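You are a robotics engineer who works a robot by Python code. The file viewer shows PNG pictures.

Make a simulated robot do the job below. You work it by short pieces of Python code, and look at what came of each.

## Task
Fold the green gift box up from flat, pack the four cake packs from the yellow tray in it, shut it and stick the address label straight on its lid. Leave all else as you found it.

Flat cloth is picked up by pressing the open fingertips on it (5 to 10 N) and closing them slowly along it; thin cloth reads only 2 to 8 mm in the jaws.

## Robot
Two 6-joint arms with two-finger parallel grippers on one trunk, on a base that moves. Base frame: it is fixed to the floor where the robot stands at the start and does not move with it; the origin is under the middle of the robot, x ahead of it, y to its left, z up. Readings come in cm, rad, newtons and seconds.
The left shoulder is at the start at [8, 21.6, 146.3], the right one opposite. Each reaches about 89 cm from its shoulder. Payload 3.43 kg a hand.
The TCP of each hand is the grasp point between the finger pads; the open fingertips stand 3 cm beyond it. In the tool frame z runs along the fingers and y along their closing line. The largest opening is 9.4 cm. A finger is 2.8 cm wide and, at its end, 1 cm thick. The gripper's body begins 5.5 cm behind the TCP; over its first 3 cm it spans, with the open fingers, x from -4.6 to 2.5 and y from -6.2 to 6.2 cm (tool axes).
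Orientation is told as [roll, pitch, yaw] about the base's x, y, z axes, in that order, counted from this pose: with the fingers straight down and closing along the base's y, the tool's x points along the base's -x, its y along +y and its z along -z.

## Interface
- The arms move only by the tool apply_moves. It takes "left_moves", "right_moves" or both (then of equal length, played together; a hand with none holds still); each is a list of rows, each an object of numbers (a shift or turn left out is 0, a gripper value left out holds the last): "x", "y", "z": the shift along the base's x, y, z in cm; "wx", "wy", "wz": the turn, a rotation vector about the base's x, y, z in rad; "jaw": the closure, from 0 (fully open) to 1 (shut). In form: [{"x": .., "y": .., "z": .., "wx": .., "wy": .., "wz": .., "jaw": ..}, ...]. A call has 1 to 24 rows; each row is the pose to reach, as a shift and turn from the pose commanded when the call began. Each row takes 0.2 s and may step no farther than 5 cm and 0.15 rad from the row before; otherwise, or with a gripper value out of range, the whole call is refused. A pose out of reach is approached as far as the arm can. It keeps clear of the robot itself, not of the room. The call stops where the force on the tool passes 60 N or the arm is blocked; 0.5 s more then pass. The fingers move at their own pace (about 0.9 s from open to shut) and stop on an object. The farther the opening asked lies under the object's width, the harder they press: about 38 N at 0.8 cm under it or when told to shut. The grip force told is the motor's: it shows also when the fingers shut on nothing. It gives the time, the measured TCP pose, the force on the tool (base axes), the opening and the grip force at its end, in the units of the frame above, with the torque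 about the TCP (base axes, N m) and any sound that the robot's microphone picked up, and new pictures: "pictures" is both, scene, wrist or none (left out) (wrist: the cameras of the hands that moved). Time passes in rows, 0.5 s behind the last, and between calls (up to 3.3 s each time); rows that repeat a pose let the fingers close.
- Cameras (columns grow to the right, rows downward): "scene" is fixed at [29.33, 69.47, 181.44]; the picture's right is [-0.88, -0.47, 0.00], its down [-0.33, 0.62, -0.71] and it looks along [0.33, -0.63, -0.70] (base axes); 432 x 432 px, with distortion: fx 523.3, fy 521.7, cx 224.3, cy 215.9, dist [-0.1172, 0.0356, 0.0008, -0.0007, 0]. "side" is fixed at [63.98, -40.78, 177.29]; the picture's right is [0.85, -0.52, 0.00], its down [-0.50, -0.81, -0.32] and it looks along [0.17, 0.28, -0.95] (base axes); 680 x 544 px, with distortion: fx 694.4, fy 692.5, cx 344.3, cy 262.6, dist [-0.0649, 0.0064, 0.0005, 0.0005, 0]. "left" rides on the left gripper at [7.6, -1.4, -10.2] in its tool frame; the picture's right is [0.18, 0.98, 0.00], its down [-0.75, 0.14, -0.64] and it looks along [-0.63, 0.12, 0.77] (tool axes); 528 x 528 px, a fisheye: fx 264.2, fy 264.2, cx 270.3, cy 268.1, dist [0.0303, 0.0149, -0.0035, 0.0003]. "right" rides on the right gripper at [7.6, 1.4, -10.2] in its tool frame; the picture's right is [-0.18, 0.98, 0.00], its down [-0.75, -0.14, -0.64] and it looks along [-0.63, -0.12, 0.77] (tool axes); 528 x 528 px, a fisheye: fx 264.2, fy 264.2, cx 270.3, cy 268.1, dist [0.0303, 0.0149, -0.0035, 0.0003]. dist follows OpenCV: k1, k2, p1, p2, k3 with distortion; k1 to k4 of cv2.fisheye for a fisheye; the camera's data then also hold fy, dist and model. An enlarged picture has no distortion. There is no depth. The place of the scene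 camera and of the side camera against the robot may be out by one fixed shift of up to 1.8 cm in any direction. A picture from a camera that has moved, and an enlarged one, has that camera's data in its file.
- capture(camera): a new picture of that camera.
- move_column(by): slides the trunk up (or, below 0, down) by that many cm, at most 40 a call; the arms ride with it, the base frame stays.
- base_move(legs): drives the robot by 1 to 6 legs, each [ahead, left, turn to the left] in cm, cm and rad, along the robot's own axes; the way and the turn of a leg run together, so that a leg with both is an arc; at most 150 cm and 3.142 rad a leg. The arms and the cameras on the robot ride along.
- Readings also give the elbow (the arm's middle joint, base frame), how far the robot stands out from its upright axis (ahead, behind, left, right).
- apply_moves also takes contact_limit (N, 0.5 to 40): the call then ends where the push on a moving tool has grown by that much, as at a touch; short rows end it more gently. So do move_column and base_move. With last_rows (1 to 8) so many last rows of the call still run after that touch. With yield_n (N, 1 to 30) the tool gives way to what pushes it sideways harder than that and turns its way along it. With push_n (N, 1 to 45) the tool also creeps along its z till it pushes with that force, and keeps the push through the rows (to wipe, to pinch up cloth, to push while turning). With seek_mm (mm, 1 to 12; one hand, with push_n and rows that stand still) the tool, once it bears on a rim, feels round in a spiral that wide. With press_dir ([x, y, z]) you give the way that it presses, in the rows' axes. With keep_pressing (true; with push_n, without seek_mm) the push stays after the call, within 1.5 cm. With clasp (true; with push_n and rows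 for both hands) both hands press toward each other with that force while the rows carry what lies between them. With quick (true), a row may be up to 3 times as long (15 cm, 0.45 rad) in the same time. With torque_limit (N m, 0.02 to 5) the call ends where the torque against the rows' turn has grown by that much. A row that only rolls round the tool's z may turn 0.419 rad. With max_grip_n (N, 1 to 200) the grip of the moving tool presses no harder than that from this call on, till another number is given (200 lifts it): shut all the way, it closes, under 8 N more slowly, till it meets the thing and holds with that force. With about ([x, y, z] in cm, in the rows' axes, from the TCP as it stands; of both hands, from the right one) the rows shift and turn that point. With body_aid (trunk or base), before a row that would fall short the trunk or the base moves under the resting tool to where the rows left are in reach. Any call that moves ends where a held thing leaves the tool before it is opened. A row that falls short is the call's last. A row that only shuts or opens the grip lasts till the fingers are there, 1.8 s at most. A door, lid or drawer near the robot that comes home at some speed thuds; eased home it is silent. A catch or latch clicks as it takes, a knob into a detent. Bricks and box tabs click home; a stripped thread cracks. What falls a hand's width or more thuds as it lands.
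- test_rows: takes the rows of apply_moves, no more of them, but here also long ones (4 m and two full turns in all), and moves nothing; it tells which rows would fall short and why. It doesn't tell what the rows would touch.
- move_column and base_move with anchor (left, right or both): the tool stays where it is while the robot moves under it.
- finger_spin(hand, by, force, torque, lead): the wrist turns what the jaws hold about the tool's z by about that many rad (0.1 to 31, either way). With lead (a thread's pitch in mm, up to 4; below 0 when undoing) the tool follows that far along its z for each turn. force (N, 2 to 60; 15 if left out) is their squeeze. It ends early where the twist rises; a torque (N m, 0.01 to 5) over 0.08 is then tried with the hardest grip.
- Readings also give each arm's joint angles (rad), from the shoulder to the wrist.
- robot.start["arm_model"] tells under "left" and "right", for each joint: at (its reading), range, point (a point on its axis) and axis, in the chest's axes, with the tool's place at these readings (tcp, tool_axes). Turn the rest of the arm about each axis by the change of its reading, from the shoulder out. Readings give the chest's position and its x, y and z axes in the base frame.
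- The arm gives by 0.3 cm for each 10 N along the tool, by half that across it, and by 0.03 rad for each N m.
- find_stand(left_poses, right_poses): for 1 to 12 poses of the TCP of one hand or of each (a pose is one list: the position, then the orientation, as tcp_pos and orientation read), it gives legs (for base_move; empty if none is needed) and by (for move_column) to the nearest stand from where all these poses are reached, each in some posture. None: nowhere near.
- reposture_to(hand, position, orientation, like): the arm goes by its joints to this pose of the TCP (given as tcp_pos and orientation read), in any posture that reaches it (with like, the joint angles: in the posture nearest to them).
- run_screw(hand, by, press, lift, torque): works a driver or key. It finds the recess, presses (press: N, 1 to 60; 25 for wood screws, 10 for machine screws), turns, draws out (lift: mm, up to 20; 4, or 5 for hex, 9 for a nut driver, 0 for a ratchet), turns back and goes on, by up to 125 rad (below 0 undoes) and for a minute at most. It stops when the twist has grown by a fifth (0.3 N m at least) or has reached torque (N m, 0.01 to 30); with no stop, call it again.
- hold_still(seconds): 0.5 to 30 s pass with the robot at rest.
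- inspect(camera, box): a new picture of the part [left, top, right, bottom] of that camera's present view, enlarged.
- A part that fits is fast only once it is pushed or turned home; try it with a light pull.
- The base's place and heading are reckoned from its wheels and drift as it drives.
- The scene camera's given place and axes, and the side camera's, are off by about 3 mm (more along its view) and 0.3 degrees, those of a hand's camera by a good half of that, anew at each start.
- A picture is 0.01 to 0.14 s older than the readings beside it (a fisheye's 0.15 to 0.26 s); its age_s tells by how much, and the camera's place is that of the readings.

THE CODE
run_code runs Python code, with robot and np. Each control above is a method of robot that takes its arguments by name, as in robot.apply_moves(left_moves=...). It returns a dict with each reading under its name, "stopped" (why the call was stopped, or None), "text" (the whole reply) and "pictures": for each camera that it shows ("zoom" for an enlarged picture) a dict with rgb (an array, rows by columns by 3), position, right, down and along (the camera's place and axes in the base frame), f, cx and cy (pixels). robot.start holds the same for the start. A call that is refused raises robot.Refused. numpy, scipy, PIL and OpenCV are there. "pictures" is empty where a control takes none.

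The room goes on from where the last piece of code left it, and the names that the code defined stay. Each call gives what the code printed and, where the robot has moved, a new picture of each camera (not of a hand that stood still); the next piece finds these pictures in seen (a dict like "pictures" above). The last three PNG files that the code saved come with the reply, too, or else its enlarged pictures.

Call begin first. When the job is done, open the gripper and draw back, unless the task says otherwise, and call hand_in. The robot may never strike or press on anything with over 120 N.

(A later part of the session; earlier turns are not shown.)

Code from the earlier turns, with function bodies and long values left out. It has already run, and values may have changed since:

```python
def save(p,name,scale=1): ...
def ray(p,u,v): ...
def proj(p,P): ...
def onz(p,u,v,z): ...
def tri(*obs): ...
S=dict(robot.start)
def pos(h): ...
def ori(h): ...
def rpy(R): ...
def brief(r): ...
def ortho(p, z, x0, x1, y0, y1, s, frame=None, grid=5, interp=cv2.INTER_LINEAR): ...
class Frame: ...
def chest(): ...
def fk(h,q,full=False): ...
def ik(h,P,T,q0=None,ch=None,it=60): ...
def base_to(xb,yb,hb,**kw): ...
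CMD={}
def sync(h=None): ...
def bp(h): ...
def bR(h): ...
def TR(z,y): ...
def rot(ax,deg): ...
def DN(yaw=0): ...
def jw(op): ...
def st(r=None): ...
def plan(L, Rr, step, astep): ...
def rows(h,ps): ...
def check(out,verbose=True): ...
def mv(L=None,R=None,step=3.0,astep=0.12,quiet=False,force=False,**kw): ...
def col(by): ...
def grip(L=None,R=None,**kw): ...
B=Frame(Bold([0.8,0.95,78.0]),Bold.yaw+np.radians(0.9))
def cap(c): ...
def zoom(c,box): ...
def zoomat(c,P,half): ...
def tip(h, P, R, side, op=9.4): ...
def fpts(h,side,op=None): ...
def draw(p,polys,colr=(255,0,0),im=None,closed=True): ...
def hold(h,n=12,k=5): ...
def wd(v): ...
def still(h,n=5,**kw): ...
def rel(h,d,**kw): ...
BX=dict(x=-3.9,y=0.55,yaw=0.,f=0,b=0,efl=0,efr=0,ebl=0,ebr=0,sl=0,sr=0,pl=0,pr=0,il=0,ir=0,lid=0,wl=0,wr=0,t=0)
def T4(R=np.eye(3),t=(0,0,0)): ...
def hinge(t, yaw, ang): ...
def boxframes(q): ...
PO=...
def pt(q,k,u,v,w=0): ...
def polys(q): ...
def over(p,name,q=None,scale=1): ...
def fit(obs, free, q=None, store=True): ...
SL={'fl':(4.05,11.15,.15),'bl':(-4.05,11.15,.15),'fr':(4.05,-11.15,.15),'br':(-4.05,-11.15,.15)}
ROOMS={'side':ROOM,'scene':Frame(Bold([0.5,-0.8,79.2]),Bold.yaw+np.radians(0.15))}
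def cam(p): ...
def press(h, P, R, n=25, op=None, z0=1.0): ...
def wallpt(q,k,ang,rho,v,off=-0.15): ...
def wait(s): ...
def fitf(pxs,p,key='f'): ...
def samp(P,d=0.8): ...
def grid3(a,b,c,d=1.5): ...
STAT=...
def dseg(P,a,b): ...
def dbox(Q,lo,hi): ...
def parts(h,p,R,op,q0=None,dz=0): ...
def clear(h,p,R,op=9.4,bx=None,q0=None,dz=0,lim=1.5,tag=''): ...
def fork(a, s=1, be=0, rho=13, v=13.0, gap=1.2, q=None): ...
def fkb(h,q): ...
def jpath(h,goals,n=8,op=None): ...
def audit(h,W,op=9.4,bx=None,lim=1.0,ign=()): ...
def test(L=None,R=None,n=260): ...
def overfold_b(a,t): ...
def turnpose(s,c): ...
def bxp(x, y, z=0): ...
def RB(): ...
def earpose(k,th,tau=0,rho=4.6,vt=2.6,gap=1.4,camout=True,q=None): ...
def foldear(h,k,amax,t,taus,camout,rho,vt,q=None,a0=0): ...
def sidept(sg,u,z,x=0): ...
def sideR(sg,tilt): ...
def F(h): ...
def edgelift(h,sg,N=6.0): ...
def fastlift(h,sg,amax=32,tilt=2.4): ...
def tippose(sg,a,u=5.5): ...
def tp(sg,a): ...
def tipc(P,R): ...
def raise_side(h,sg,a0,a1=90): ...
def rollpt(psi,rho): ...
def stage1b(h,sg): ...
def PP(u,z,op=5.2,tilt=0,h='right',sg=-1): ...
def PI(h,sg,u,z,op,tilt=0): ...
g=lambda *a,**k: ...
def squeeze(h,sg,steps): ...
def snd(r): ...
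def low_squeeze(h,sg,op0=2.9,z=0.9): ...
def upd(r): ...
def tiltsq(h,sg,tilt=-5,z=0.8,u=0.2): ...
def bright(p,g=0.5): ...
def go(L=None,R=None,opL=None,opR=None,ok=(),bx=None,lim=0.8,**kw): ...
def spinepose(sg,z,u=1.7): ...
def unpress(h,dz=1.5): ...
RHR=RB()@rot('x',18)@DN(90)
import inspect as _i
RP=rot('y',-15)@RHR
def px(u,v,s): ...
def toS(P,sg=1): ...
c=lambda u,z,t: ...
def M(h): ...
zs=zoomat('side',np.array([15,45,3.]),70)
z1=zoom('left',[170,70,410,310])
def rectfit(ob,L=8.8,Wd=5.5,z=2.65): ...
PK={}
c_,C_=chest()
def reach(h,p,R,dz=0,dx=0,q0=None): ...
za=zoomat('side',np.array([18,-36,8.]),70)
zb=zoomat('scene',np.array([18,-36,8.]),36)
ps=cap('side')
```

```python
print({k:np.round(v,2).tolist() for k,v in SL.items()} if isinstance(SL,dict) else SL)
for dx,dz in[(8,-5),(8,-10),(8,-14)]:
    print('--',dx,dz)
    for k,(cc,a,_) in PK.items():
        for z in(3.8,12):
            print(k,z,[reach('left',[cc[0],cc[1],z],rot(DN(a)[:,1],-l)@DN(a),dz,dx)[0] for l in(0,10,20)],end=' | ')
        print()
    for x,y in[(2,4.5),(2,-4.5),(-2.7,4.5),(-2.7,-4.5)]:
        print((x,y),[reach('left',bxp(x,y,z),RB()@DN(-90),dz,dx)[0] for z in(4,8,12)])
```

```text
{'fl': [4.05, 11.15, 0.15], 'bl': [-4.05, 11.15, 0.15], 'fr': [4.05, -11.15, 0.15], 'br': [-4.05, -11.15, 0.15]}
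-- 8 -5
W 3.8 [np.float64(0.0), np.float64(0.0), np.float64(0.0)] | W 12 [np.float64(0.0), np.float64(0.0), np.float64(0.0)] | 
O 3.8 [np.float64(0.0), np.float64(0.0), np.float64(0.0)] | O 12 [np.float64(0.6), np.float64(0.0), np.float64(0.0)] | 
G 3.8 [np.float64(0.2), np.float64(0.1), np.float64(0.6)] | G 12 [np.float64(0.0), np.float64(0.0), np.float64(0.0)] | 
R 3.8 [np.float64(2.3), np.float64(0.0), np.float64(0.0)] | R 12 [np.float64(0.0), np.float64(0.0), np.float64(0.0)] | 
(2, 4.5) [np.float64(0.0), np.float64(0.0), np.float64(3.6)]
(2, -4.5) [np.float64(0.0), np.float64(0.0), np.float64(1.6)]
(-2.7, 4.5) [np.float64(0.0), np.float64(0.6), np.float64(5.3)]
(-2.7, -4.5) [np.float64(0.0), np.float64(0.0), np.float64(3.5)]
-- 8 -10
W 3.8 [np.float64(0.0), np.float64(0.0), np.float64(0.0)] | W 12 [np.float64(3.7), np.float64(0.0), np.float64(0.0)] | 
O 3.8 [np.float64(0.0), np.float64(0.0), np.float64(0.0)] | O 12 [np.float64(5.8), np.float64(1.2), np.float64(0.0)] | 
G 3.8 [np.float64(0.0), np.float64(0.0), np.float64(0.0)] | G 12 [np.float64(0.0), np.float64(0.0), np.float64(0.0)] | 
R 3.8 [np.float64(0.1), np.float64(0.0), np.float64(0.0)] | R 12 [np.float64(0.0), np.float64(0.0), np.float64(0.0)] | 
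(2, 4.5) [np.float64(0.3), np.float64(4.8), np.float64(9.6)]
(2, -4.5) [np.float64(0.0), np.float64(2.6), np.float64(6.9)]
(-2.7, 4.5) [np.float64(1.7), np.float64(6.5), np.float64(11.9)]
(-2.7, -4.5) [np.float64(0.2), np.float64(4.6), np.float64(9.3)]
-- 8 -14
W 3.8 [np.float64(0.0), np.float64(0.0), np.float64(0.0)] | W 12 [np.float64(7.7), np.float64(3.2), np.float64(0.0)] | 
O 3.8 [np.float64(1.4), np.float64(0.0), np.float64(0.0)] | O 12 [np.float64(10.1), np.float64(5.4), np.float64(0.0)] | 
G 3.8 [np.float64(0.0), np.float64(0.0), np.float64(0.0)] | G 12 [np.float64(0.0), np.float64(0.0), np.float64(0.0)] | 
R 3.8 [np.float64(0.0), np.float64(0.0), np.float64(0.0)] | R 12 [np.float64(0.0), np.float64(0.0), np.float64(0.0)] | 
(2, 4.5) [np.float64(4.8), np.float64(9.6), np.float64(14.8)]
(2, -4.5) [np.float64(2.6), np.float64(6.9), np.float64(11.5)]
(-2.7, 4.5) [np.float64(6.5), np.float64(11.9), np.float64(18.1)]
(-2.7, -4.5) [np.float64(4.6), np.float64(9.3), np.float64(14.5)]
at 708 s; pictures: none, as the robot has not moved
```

```python
print({k:np.round(v,2).tolist() for k,v in PO.items() if k in('wl','t','lid','f')})
def packpoly(k,z=2.65):
    cc,a=PK[k][:2];R=rot('z',a)
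    return np.array([[cc[0],cc[1],z]+R@[sx*4.4,sy*2.78,0] for sx,sy in[(1,1),(1,-1),(-1,-1),(-1,1)]])
cc,a,_=PK['W'];Pw=np.array([cc[0],cc[1],0])+rot('z',a)@[1.0,0,0]
go(L=[(Pw+[0,0,8.0],DN(a),6.5),(None,None),(None,None),(None,None)],quiet=True);st()
pw3=cap('left');z3=zoom('left',[110,20,400,310])
save(draw(z3,[packpoly(k) for k in PK]+[fpts('left',s)-[0,0,5-2.65] for s in(1,-1)],(0,0,255)),'a.png',1.7)
# rim lines
for z in(1.5,2,2.5):
    print(z,'side outer',onz(zs,*px(403,815,1.5),z),onz(zs,*px(690,210,1.5),z),'inner',onz(zs,*px(350,815,1.5),z),onz(zs,*px(655,190,1.5),z))
    print(z,'wrist outer',onz(z1,*px(50,265,1.7),z),onz(z1,*px(88,490,1.7),z))
```

```text
{'f': [[0.0, 11.5], [6.5, 11.5], [6.5, -11.5], [0.0, -11.5]], 'lid': [[0.0, 10.7], [14.9, 10.7], [14.9, -10.7], [0.0, -10.7]], 'wl': [[0.0, 0.3], [1.0, 0.5], [2.6, 1.7], [4.2, 3.8], [5.6, 6.6], [5.6, 12.2], [0.0, 14.3]], 't': [[0.0, 10.3], [4.2, 10.3], [5.4, 9.8], [5.9, 8.6], [5.9, -8.6], [5.4, -9.8], [4.2, -10.3], [0.0, -10.3]]}
audit left {}
 l p=[13.59 39.4   8.02] z=[ 0. -0. -1.] y=[-0.19  0.98 -0.  ] F=[0.48 0.51 1.1 ] M=[ 0.02 -0.01  0.04] op=6.44 g=0.1
 r p=[ -4.07 -15.89  13.29] z=[ 0.27  0.31 -0.91] y=[-0.96  0.09 -0.26] F=[ 0.86 -0.26 -0.2 ] M=[0.01 0.05 0.  ] op=6.51 g=0.0
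1.5 side outer [ 8.17 33.75  1.5 ] [25.08 33.75  1.5 ] inner [ 7.84 34.91  1.5 ] [25.38 34.77  1.5 ]
1.5 wrist outer [ 6.58 34.11  1.5 ] [13.54 34.1   1.5 ]
2 side outer [ 7.96 33.44  2.  ] [24.78 33.44  2.  ] inner [ 7.64 34.59  2.  ] [25.08 34.45  2.  ]
2 wrist outer [ 6.29 34.3   2.  ] [13.07 34.28  2.  ]
2.5 side outer [ 7.75 33.13  2.5 ] [24.49 33.13  2.5 ] inner [ 7.43 34.28  2.5 ] [24.78 34.14  2.5 ]
2.5 wrist outer [ 6.01 34.48  2.5 ] [12.6  34.47  2.5 ]
at 709 s; pictures: scene, left, side, a.png
```

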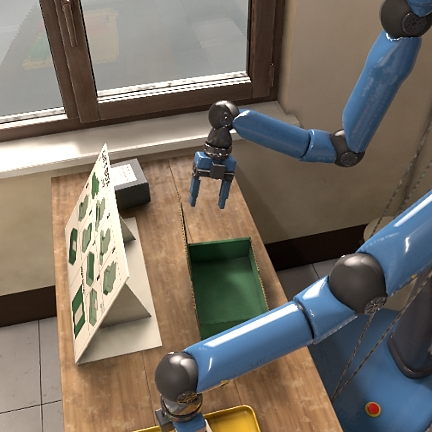

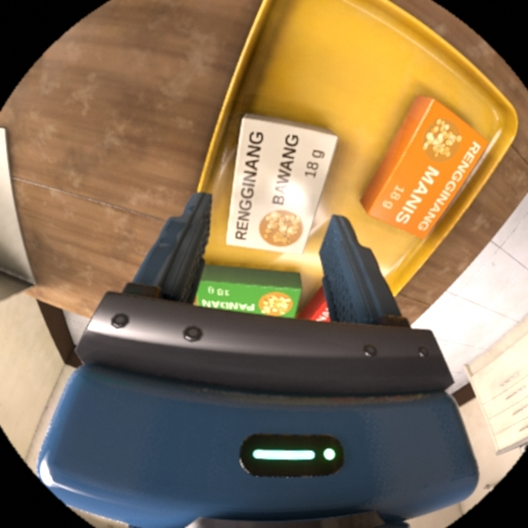

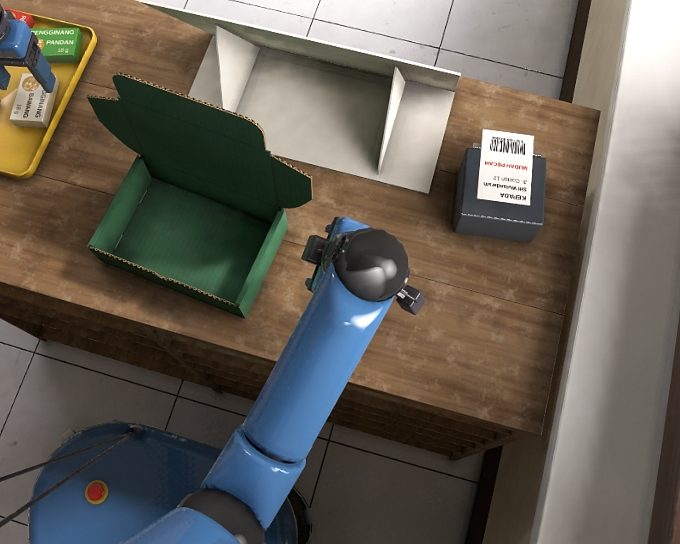

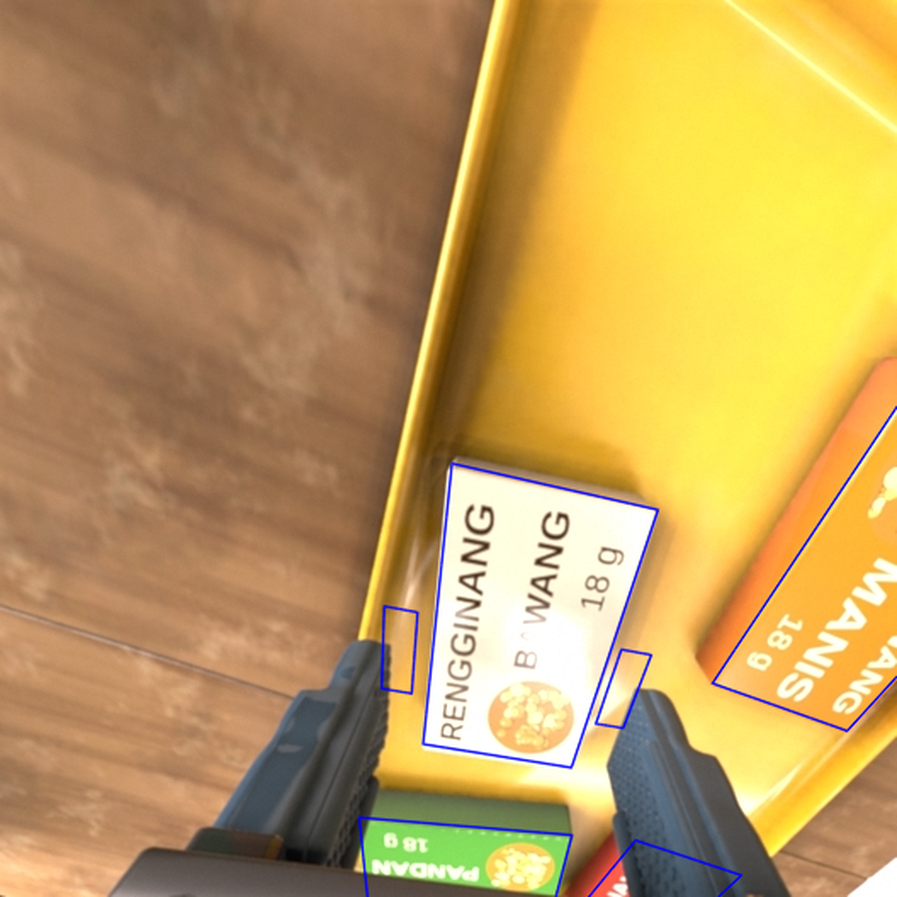

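```python
STAT['tray']=STAT['tray']*[1,1,0]+[0,0,1.4]
def pick(k,off=0,side=0,lean=0,op=6.5,ztip=1.15):
    cc,a=PK[k][:2];R=rot(DN(a)[:,1],-lean)@DN(a)
    P=np.array([cc[0],cc[1],ztip+1.4*np.sin(np.radians(lean))])+rot('z',a)@[off,side,0];T=tipc(P,R)
    mv(L=[(T+[0,0,2.6],R,op),(None,None)],quiet=True)
    r=mv(L=[(T,R,op),(None,None)],quiet=True,step=0.7,contact_limit=5)
    if r['stopped']:return False
    r=mv(L=[(None,None,0)]+[(None,None)]*5,quiet=True,max_grip_n=10);print('grip',S['left_opening'],S['left_grip_force'],F('left'),bp('left'))
    r=mv(L=[(T+[0,0,3],None),(T+[0,0,7.5],None),(None,None)],quiet=True,step=2);print('lift',S['left_opening'],S['left_grip_force'],r['stopped'])
    return r['stopped'] is None
if pick('W',1.0,0.1):
    Rp=RB()@DN(90)
    go(L=[(np.array([-1,30,12.]),rot('y',-4)@DN(45)),(bxp(0,8,12),Rp),(bxp(1.8,-3.6,11.5),Rp),(None,None),(None,None),(None,None)],quiet=True)
    st();pw=cap('left');over(pw,'c.png',BX,1.5)
```

```text
IK fail left 3 5 [13.57 39.61  4.15] 0.53 [ 0.16  1.01  0.    0.11 -0.   -1.11  0.03]
Traceback (most recent call last):
  File "code127", line 11, in <module>
    if pick('W',1.0,0.1):
       ~~~~^^^^^^^^^^^^^
  File "code127", line 6, in pick
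    r=mv(L=[(T,R,op),(None,None)],quiet=True,step=0.7,contact_limit=5)
  File "code12", line 60, in mv
    if not force and not check(out): raise RuntimeError('IK')
                                     ^^^^^^^^^^^^^^^^^^^^^^^^
RuntimeError: IK
at 710 s; pictures: scene, left, side
```

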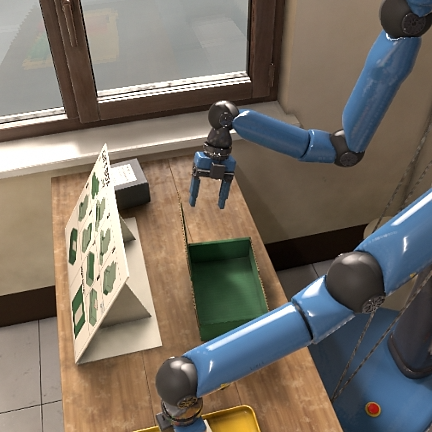

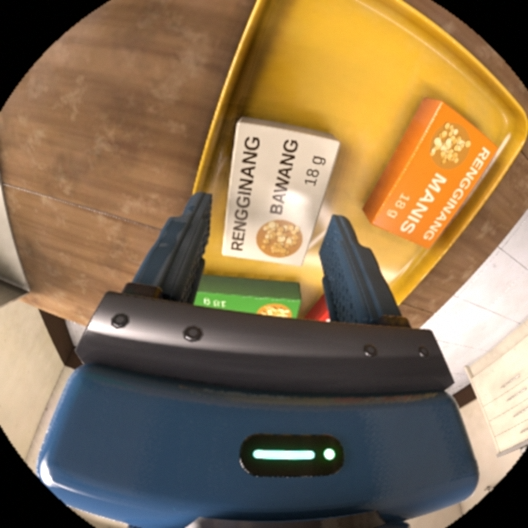

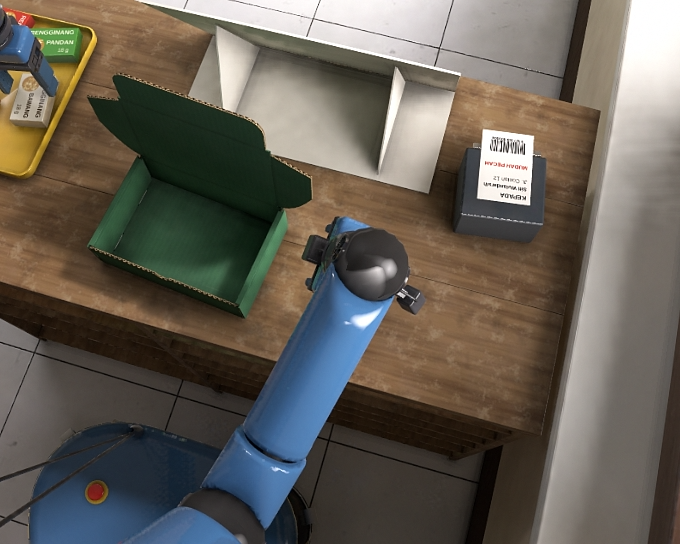

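```python
print(bp('left'),S['left_joint angles'])
def colm(by,**kw):
    z0=S['chest position'][2];r=upd(robot.move_column(by=by,**kw));d=S['chest position'][2]-z0
    if r['stopped']: sync()
    else:
        for k in CMD: CMD[k]=(CMD[k][0]+[0,0,by],CMD[k][1])
    print('col',r['stopped'],round(d,2),bp('left'),CMD['left'][0],bp('right'));return r
r=colm(-2.6,contact_limit=5)
if r['stopped'] is None:
    r=mv(L=[(None,None,0)]+[(None,None)]*5,quiet=True,max_grip_n=10);print('grip',S['left_opening'],S['left_grip_force'],F('left'),bp('left'))
    colm(3.6)
    r=rel('left',[0,0,4]);print(S['left_opening'],S['left_grip_force'],r['stopped'])
    Rp=RB()@DN(90)
    go(L=[(np.array([-1,30,12.]),rot('y',-4)@DN(45)),(bxp(0,8,12),Rp),(bxp(1.8,-3.6,11.5),Rp),(None,None),(None,None),(None,None)],quiet=True)
    st();pw=cap('left');over(pw,'c.png',BX,1.5)
```

```text
[13.6  39.53  6.91] [0.162, 0.845, 0.0, 0.531, 0.002, -1.372, 0.04]
col None -2.61 [13.58 39.52  4.22] [13.57 39.61  4.15] [ -4.07 -15.96  10.67]
grip 5.49 7.8 [-0.3  0.7 -0.1] [13.59 39.46  4.18]
col None 3.67 [13.55 39.51  7.91] [13.57 39.61  7.75] [ -4.03 -15.82  14.25]
5.49 8.0 None
audit left {}
 l p=[-1.75  1.74 11.49] z=[ 0.01  0.   -1.  ] y=[-0.99  0.11 -0.01] F=[-0.64  0.19  0.  ] M=[ 0.01 -0.01  0.04] op=5.49 g=8.4
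 r p=[ -3.93 -15.89  14.2 ] z=[ 0.27  0.31 -0.91] y=[-0.96  0.09 -0.26] F=[ 0.07 -0.07  0.2 ] M=[ 0.05 -0.03 -0.02] op=6.51 g=0.1
at 720 s; pictures: scene, right, left, side, c.png
```

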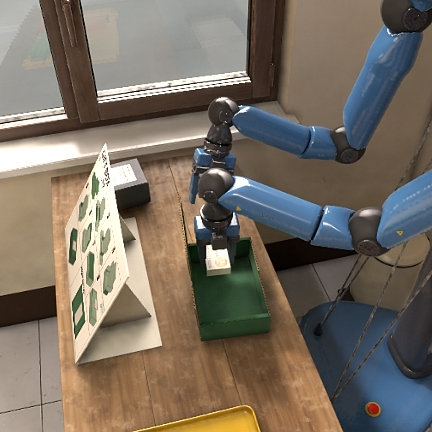

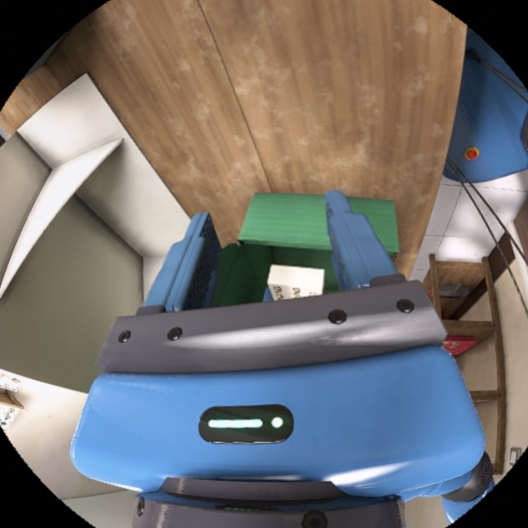

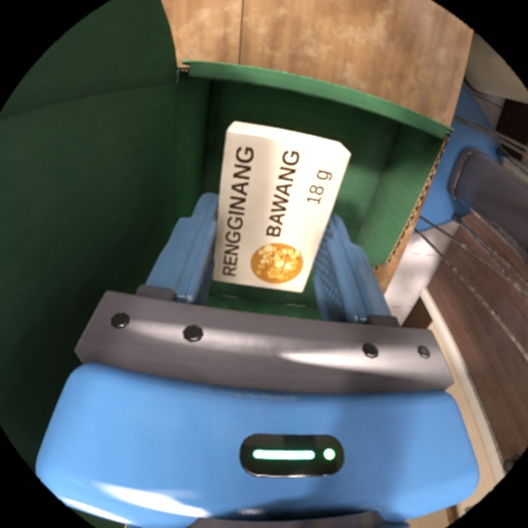

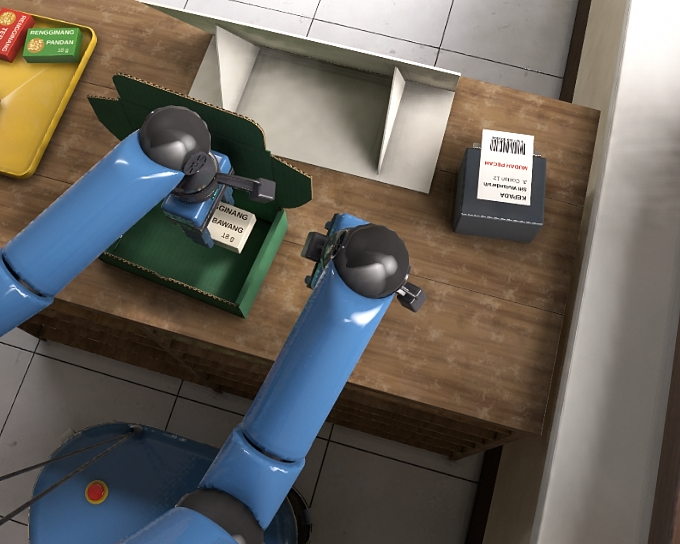

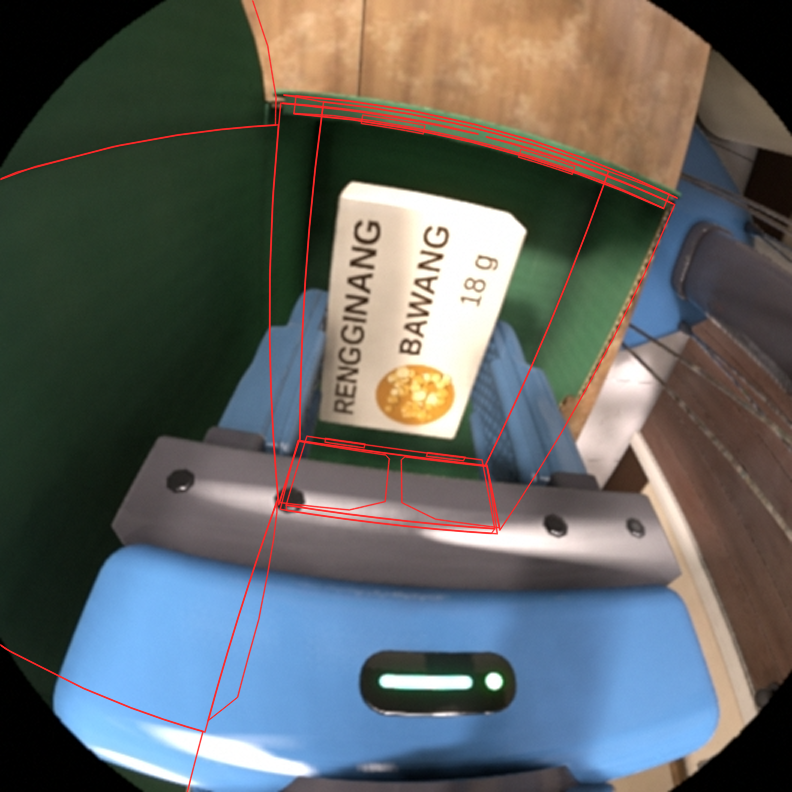

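```python
def place(x,y,Rp,op=6.1,z=4.2):
    go(L=[(bxp(x,y,6.0),Rp),(None,None)],quiet=True,step=2)
    r=mv(L=[(bxp(x,y,z),Rp),(None,None)],quiet=True,step=0.5,contact_limit=4);print('down',bp('left'),F('left'))
    r=mv(L=[(None,None,op)]+[(None,None)]*3,quiet=True);print(S['left_opening'],snd(r))
    r=mv(L=[(bxp(x,y,7.2),Rp),(None,None)],quiet=True,step=1.5);print(snd(r),F('left'))
def nudge(xf0,xf1,y,Rp,op=2.0):
    # far finger's outer face pushes the pack's front face from xf0 to xf1
    X=lambda xf:xf-1.0-op/2
    go(L=[(None,None,op),(bxp(X(xf0-0.5),y,7.2),Rp,op),(None,None),(None,None)],quiet=True)
    r=mv(L=[(bxp(X(xf0-0.5),y,4.0),Rp),(None,None)],quiet=True,step=0.8,contact_limit=4)
    if r['stopped']:return
    r=mv(L=[(bxp(X(xf1),y,4.0),Rp),(None,None),(None,None)],quiet=True,step=0.4);print('pushed',F('left'))
    mv(L=[(bxp(X(xf1-0.4),y,4.2),Rp),(bxp(X(xf1-0.4),y,11.5),Rp),(None,None)],quiet=True,step=2)
mv(R=[([-4,-22,15],RP)],quiet=True)
place(1.9,-3.6,Rp)
nudge(1.9-2.75,1.5,-4.6,Rp)
save(bright(zoomat('side',bxp(0,0,3),110),0.7),'a.png',1.5)
```

```text
audit left {}
down [-1.74  1.8   4.18] [-0.28 -0.01 -1.2 ]
6.09 []
[] [-0.38  0.77  0.2 ]
audit left {}
pushed [ 0.06  0.5  -0.5 ]
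at 735 s; pictures: scene, right, left, side, a.png
```

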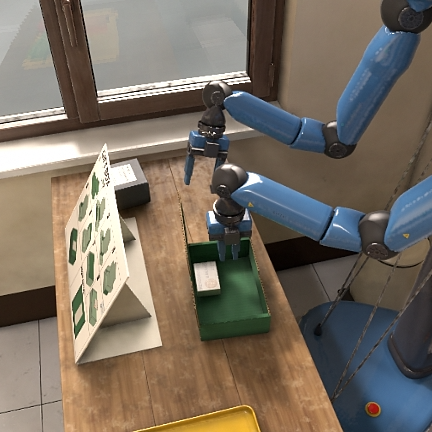

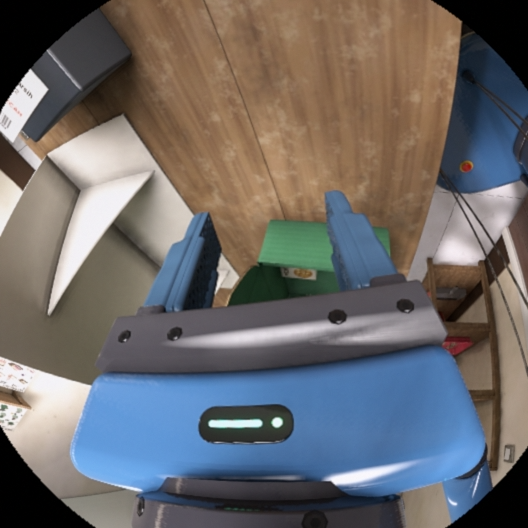

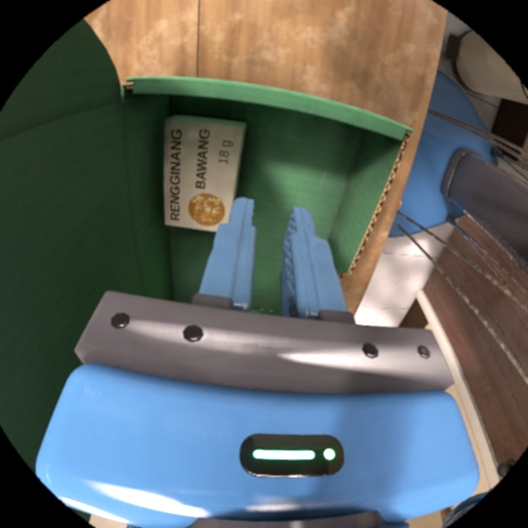

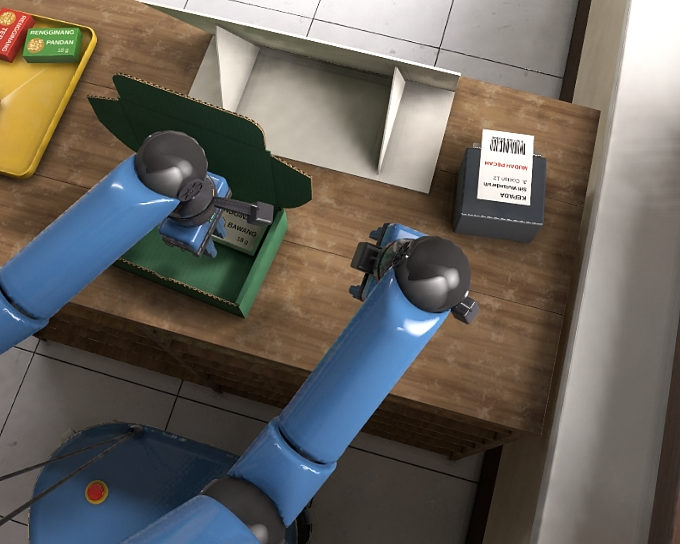

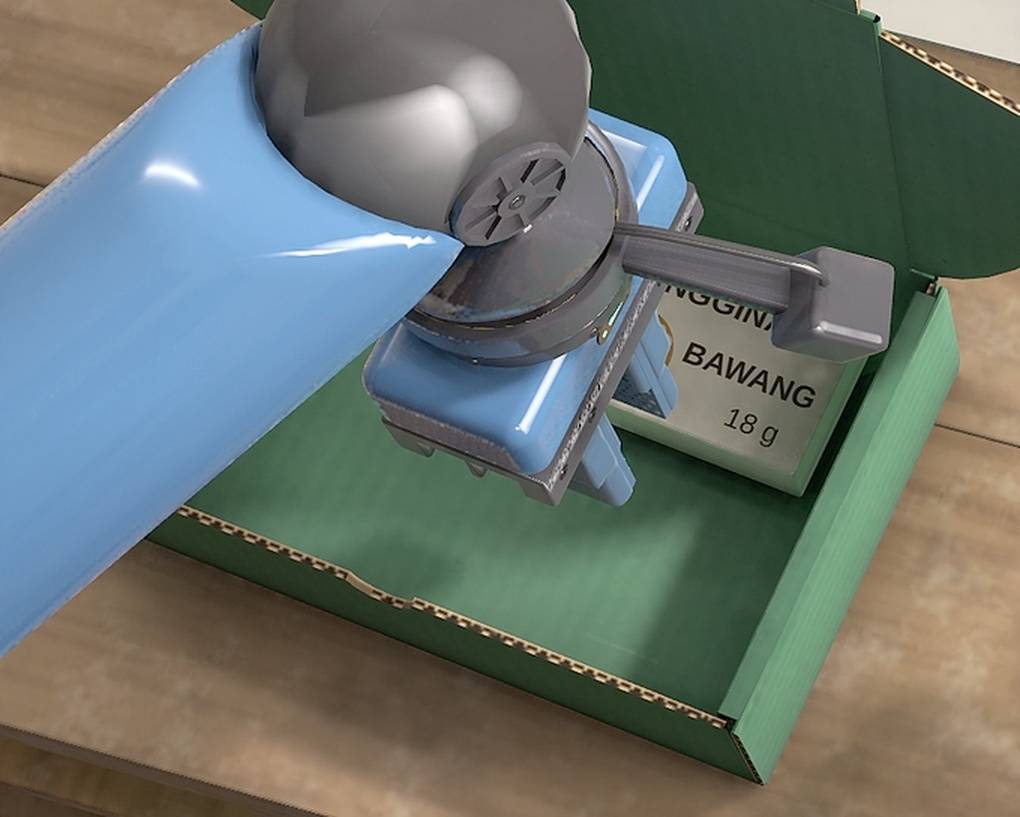

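```python
def tobox(P): return RB().T@(np.array(P)-[BX['x'],BX['y'],0])
pw=cap('left');print([tobox(onz(pw,*u,2.65)).round(2) for u in[(165,121),(246,126),(233,233),(165,226)]])
cc,a,_=PK['O']
go(L=[(bxp(0,8,12),Rp,6.5),(np.array([-1,30,12.]),rot('y',-4)@DN(45),6.5),(np.array([cc[0],cc[1],8.0]),DN(a),6.5),(None,None),(None,None),(None,None)],quiet=True)
def hoverpic(k,name='a.png'):
    z3=zoom('left',[110,20,400,310]);dz=bp('left')[2]-3-2.65
    save(draw(z3,[packpoly(k)]+[fpts('left',s)-[0,0,dz] for s in(1,-1)],(0,0,255)),name,1.7);return z3
z3=hoverpic('O')
```

```text
[array([ 7.42, -8.75,  2.65]), array([ 1.53, -9.04,  2.65]), array([1.35, 0.03, 2.65]), array([7.46, 0.31, 2.65])]
audit left {}
at 740 s; pictures: scene, left, side, a.png
```

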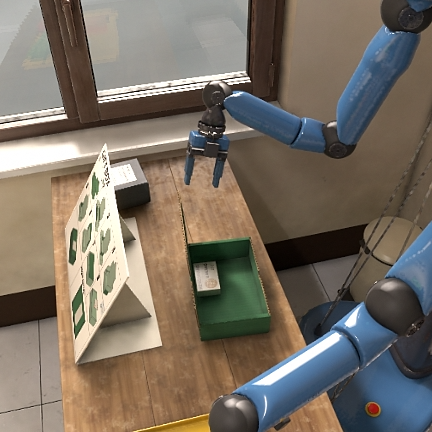

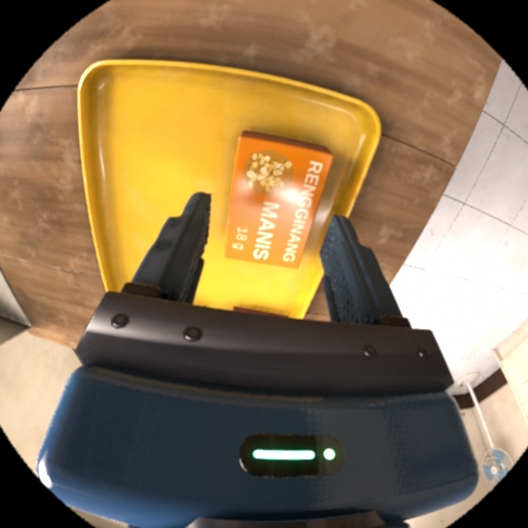

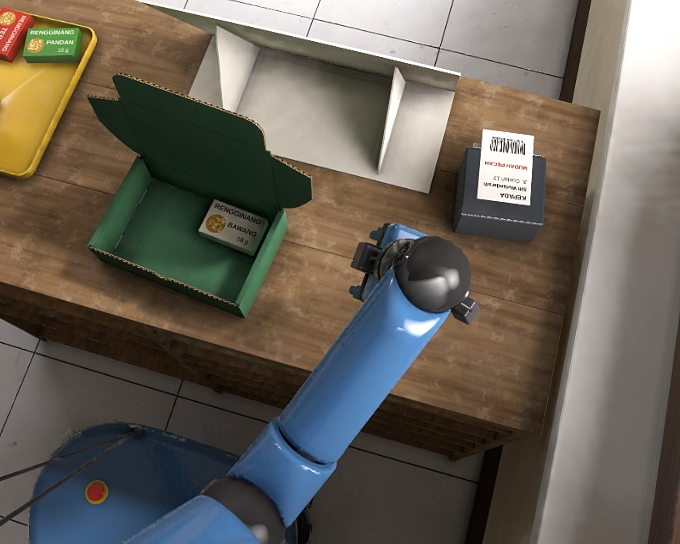

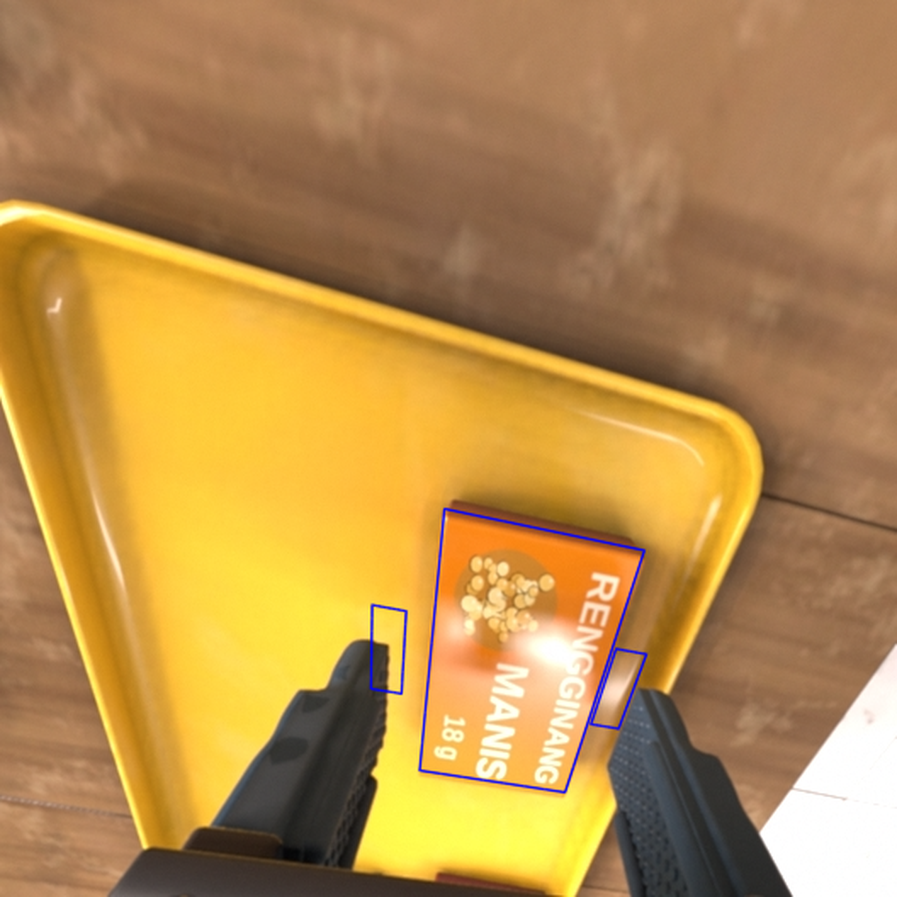

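```python
print(bp('left'),CMD['left'][0]);sync('left')
if pick('O',0,0.0):
    Rq=RB()@DN(-90)
    go(L=[(np.array([-1,32,12.]),rot('y',-4)@DN(-45)),(bxp(0,14,12),Rq),(bxp(1.8,4.8,11.5),Rq),(None,None),(None,None),(None,None)],quiet=True)
    st();pw=cap('left');over(pw,'c.png',BX,1.5)
```

```text
[ 6.98 47.98  7.91] [ 7.05 48.32  8.  ]
grip 5.49 9.1 [0.14 0.15 0.7 ] [ 7.21 48.78  4.2 ]
lift 5.49 9.1 None
audit left {}
 l p=[-0.93 10.6  11.56] z=[ 0.   -0.01 -1.  ] y=[ 1.  -0.1  0. ] F=[0.41 0.44 0.1 ] M=[0.01 0.04 0.  ] op=5.49 g=8.8
 r p=[ -4.03 -21.92  15.31] z=[ 0.27  0.31 -0.91] y=[-0.96  0.09 -0.26] F=[-0.34 -0.36  0.7 ] M=[-0.01  0.04  0.  ] op=6.51 g=0.1
at 750 s; pictures: scene, left, side, c.png
```

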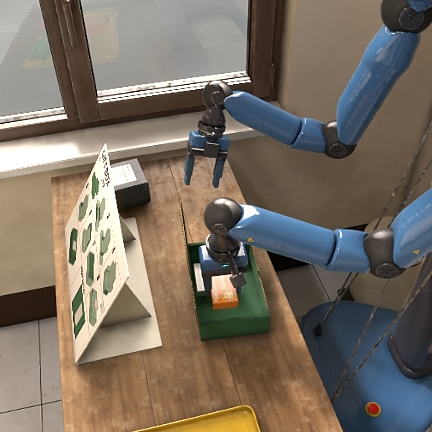

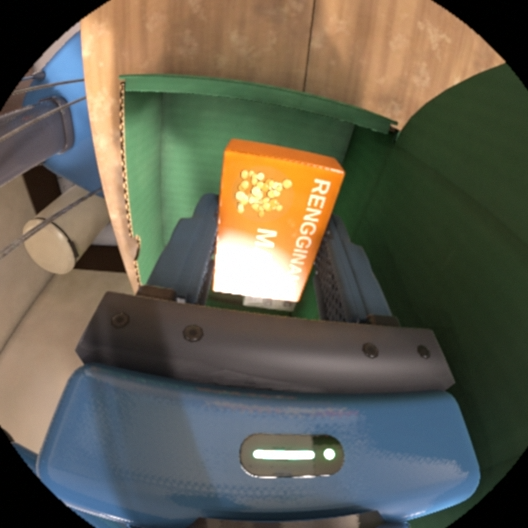

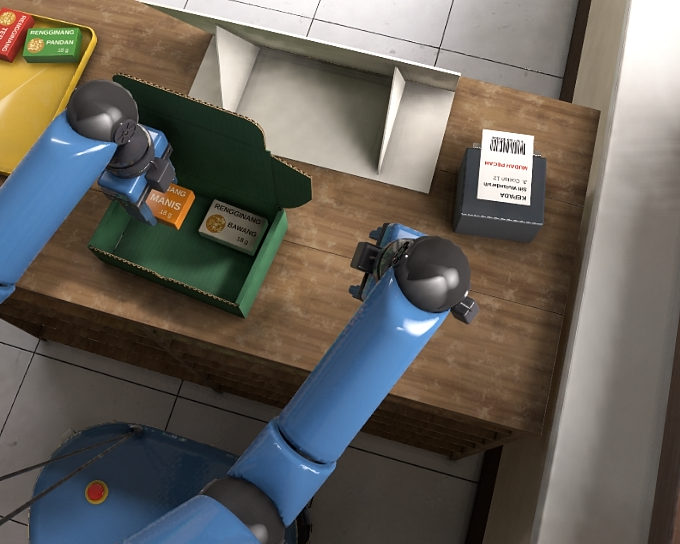

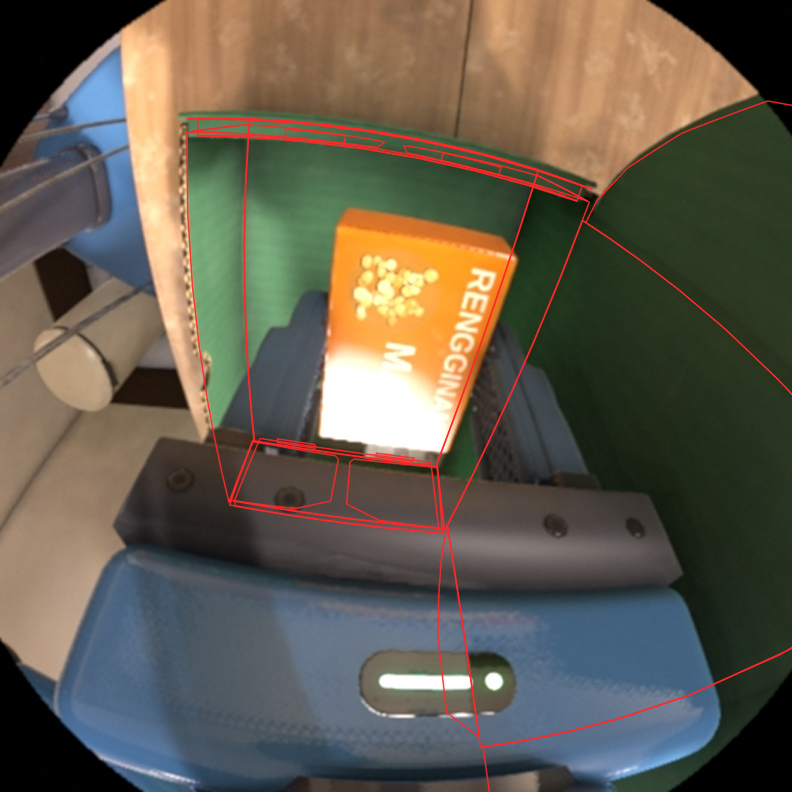

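```python
sync('left');zt=bp('left')[2]-4.2+2.65
E=np.array([tobox(onz(pw,*px(*u,1.5),zt)) for u in[(337,226),(516,258),(446,452),(319,436)]]);print(E.round(2),tobox(bp('left')))
dy=E[:,1].mean()-tobox(bp('left'))[1];print(dy)
place(1.9,4.8-dy,Rq)
nudge(1.9-2.75,1.5,4.8,Rq)
pw=cap('left')
```

```text
[[-1.11  9.23 10.01]
 [ 4.52  9.33 10.01]
 [ 4.55  0.31 10.01]
 [-1.06  0.24 10.01]] [ 1.79  5.14 11.56]
-0.3591470560593528
audit left {}
down [-0.87 10.49  4.24] [ 0.85  0.02 -1.2 ]
6.08 []
[] [-0.92 -0.1   0.6 ]
audit left {}
pushed [-0.26 -0.86 -0.4 ]
at 765 s; pictures: scene, left, side
```

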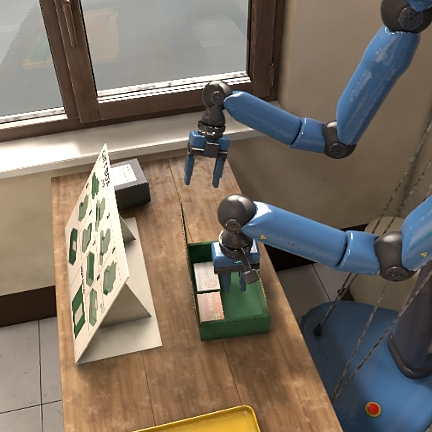

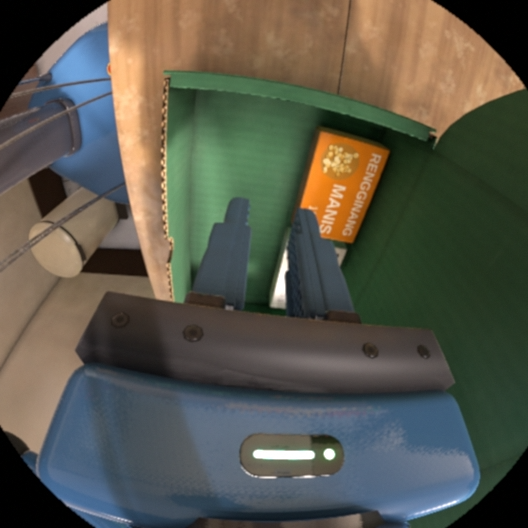

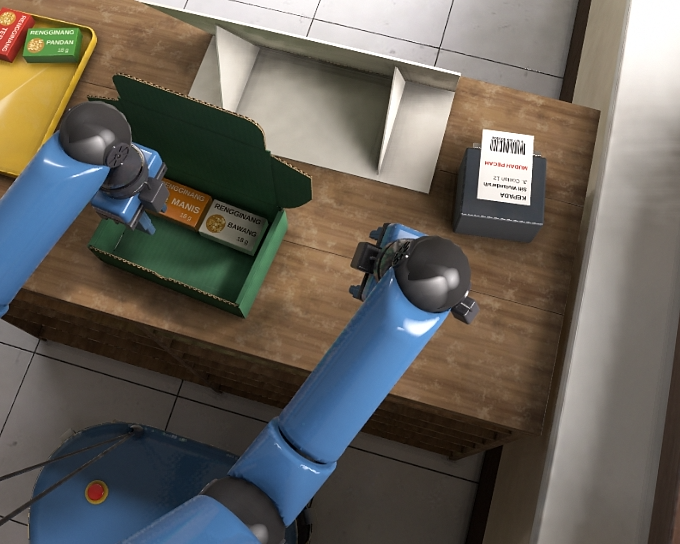

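```python
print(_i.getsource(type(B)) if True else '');print(B.__dict__,{k:v.__dict__ for k,v in ROOMS.items()})
go(L=[(bxp(-1,14,12),Rq,6.5),(np.array([-1,32,12.]),rot('y',-6)@DN(-45),6.5),(np.array([8,48,14.]),rot('y',-15)@DN(0),6.5)],
   R=[([-9,-22,21],rot('y',-35)@RHR,6.5)],quiet=True)
r=base_to(-46,9,0);sync();st()
```

```text
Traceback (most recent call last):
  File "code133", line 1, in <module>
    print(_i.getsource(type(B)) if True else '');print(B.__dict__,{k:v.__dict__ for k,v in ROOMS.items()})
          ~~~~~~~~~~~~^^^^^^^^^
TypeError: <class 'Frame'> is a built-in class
at 765 s; pictures: none, as the robot has not moved
```

```python
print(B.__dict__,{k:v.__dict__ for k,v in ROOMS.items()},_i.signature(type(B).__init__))
go(L=[(bxp(-1,14,12),Rq,6.5),(np.array([-1,32,12.]),rot('y',-6)@DN(-45),6.5),(np.array([8,48,14.]),rot('y',-15)@DN(0),6.5)],
   R=[([-9,-22,21],rot('y',-35)@RHR,6.5)],quiet=True)
r=base_to(-46,9,0);mv(L=[(None,None)]*3,quiet=True,force=True);sync();st()
```

```text
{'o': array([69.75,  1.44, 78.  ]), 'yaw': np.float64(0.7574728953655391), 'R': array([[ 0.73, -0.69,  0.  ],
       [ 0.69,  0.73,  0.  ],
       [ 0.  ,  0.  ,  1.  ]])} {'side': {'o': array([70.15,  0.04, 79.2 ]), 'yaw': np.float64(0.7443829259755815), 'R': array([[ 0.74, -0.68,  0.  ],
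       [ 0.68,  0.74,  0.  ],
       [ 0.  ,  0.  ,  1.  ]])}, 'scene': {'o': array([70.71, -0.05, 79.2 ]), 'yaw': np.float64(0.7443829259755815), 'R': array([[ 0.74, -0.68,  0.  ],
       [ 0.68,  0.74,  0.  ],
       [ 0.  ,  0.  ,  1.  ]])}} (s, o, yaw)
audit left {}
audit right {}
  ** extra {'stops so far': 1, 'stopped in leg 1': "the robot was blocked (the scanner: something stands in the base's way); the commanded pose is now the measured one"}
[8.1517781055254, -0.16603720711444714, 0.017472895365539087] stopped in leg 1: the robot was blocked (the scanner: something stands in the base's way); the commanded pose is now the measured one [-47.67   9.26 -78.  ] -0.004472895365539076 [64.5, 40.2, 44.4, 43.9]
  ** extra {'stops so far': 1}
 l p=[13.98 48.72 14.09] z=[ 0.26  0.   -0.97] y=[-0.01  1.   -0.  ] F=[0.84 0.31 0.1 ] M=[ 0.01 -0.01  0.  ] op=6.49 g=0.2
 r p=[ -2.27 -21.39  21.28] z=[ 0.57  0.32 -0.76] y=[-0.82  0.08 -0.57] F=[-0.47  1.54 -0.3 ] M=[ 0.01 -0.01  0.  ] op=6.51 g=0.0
at 774 s; pictures: scene, right, left, side
```

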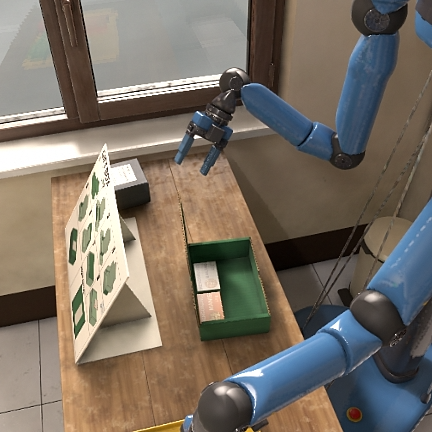

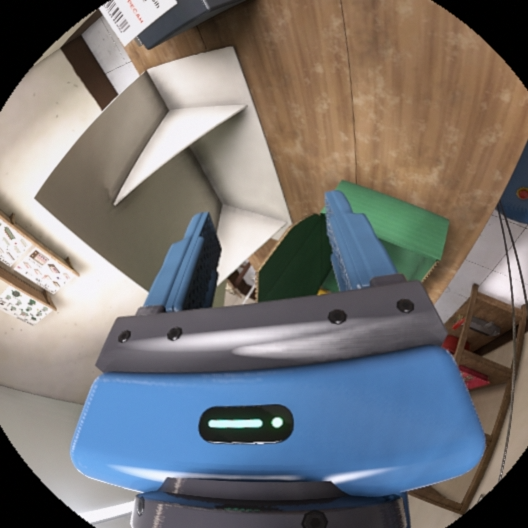

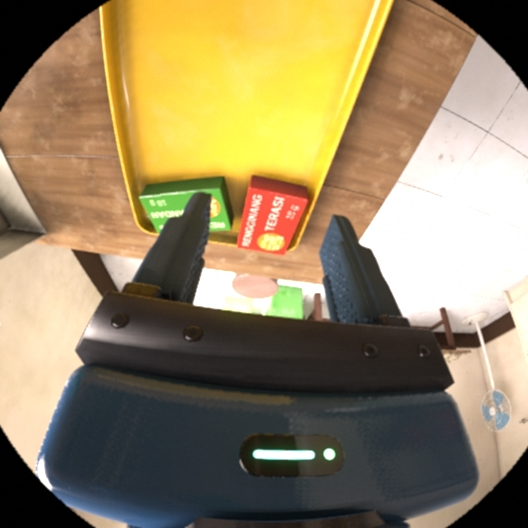

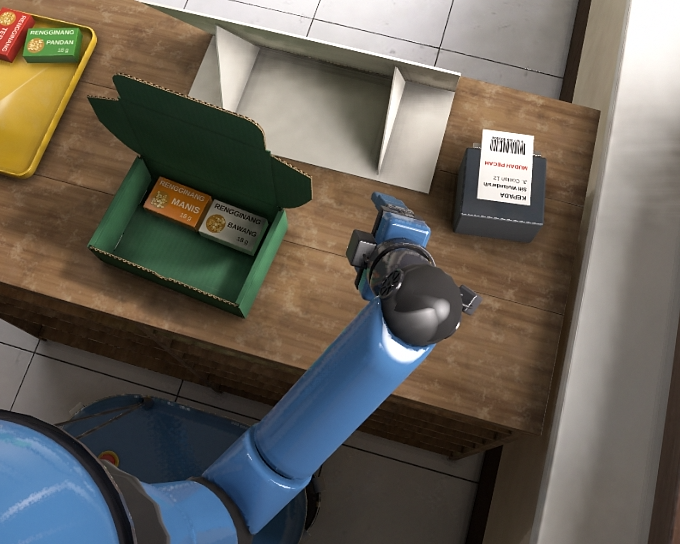

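```python
c_,C_=chest();print(B.inv(c_))
for dz in(-6,-9,-12,-15):
    print(dz,{k:[float(reach('left',[PK[k][0][0],PK[k][0][1],4.15],rot(DN(PK[k][1])[:,1],-l)@DN(PK[k][1]),dz)[0]) for l in(0,10,20)] for k in'GR'},
      reach('left',[23.4,40.9,4.15],DN(-74.8),dz)[1])
z4=zoom('left',[110,70,380,340]);save(draw(z4,[packpoly(k) for k in 'GR'],(0,0,255)),'a.png',1.7)
```

```text
[-47.7    9.01  59.49]
-6 {'G': [2.2, 2.3, 2.8], 'R': [3.4, 0.7, 0.0]} [ 0.16  1.13  0.04 -0.   -1.16 -1.47]
-9 {'G': [0.7, 0.6, 1.6], 'R': [2.4, 0.0, 0.0]} [ 0.16  1.    0.39 -0.   -1.39 -1.47]
-12 {'G': [0.0, 0.0, 0.0], 'R': [1.4, 0.0, 0.0]} [ 0.16  1.02  0.44 -0.   -1.46 -1.47]
-15 {'G': [0.0, 0.0, 0.0], 'R': [0.5, 0.0, 0.0]} [ 0.16  0.98  0.62 -0.   -1.6  -1.47]
at 774 s; pictures: a.png
```

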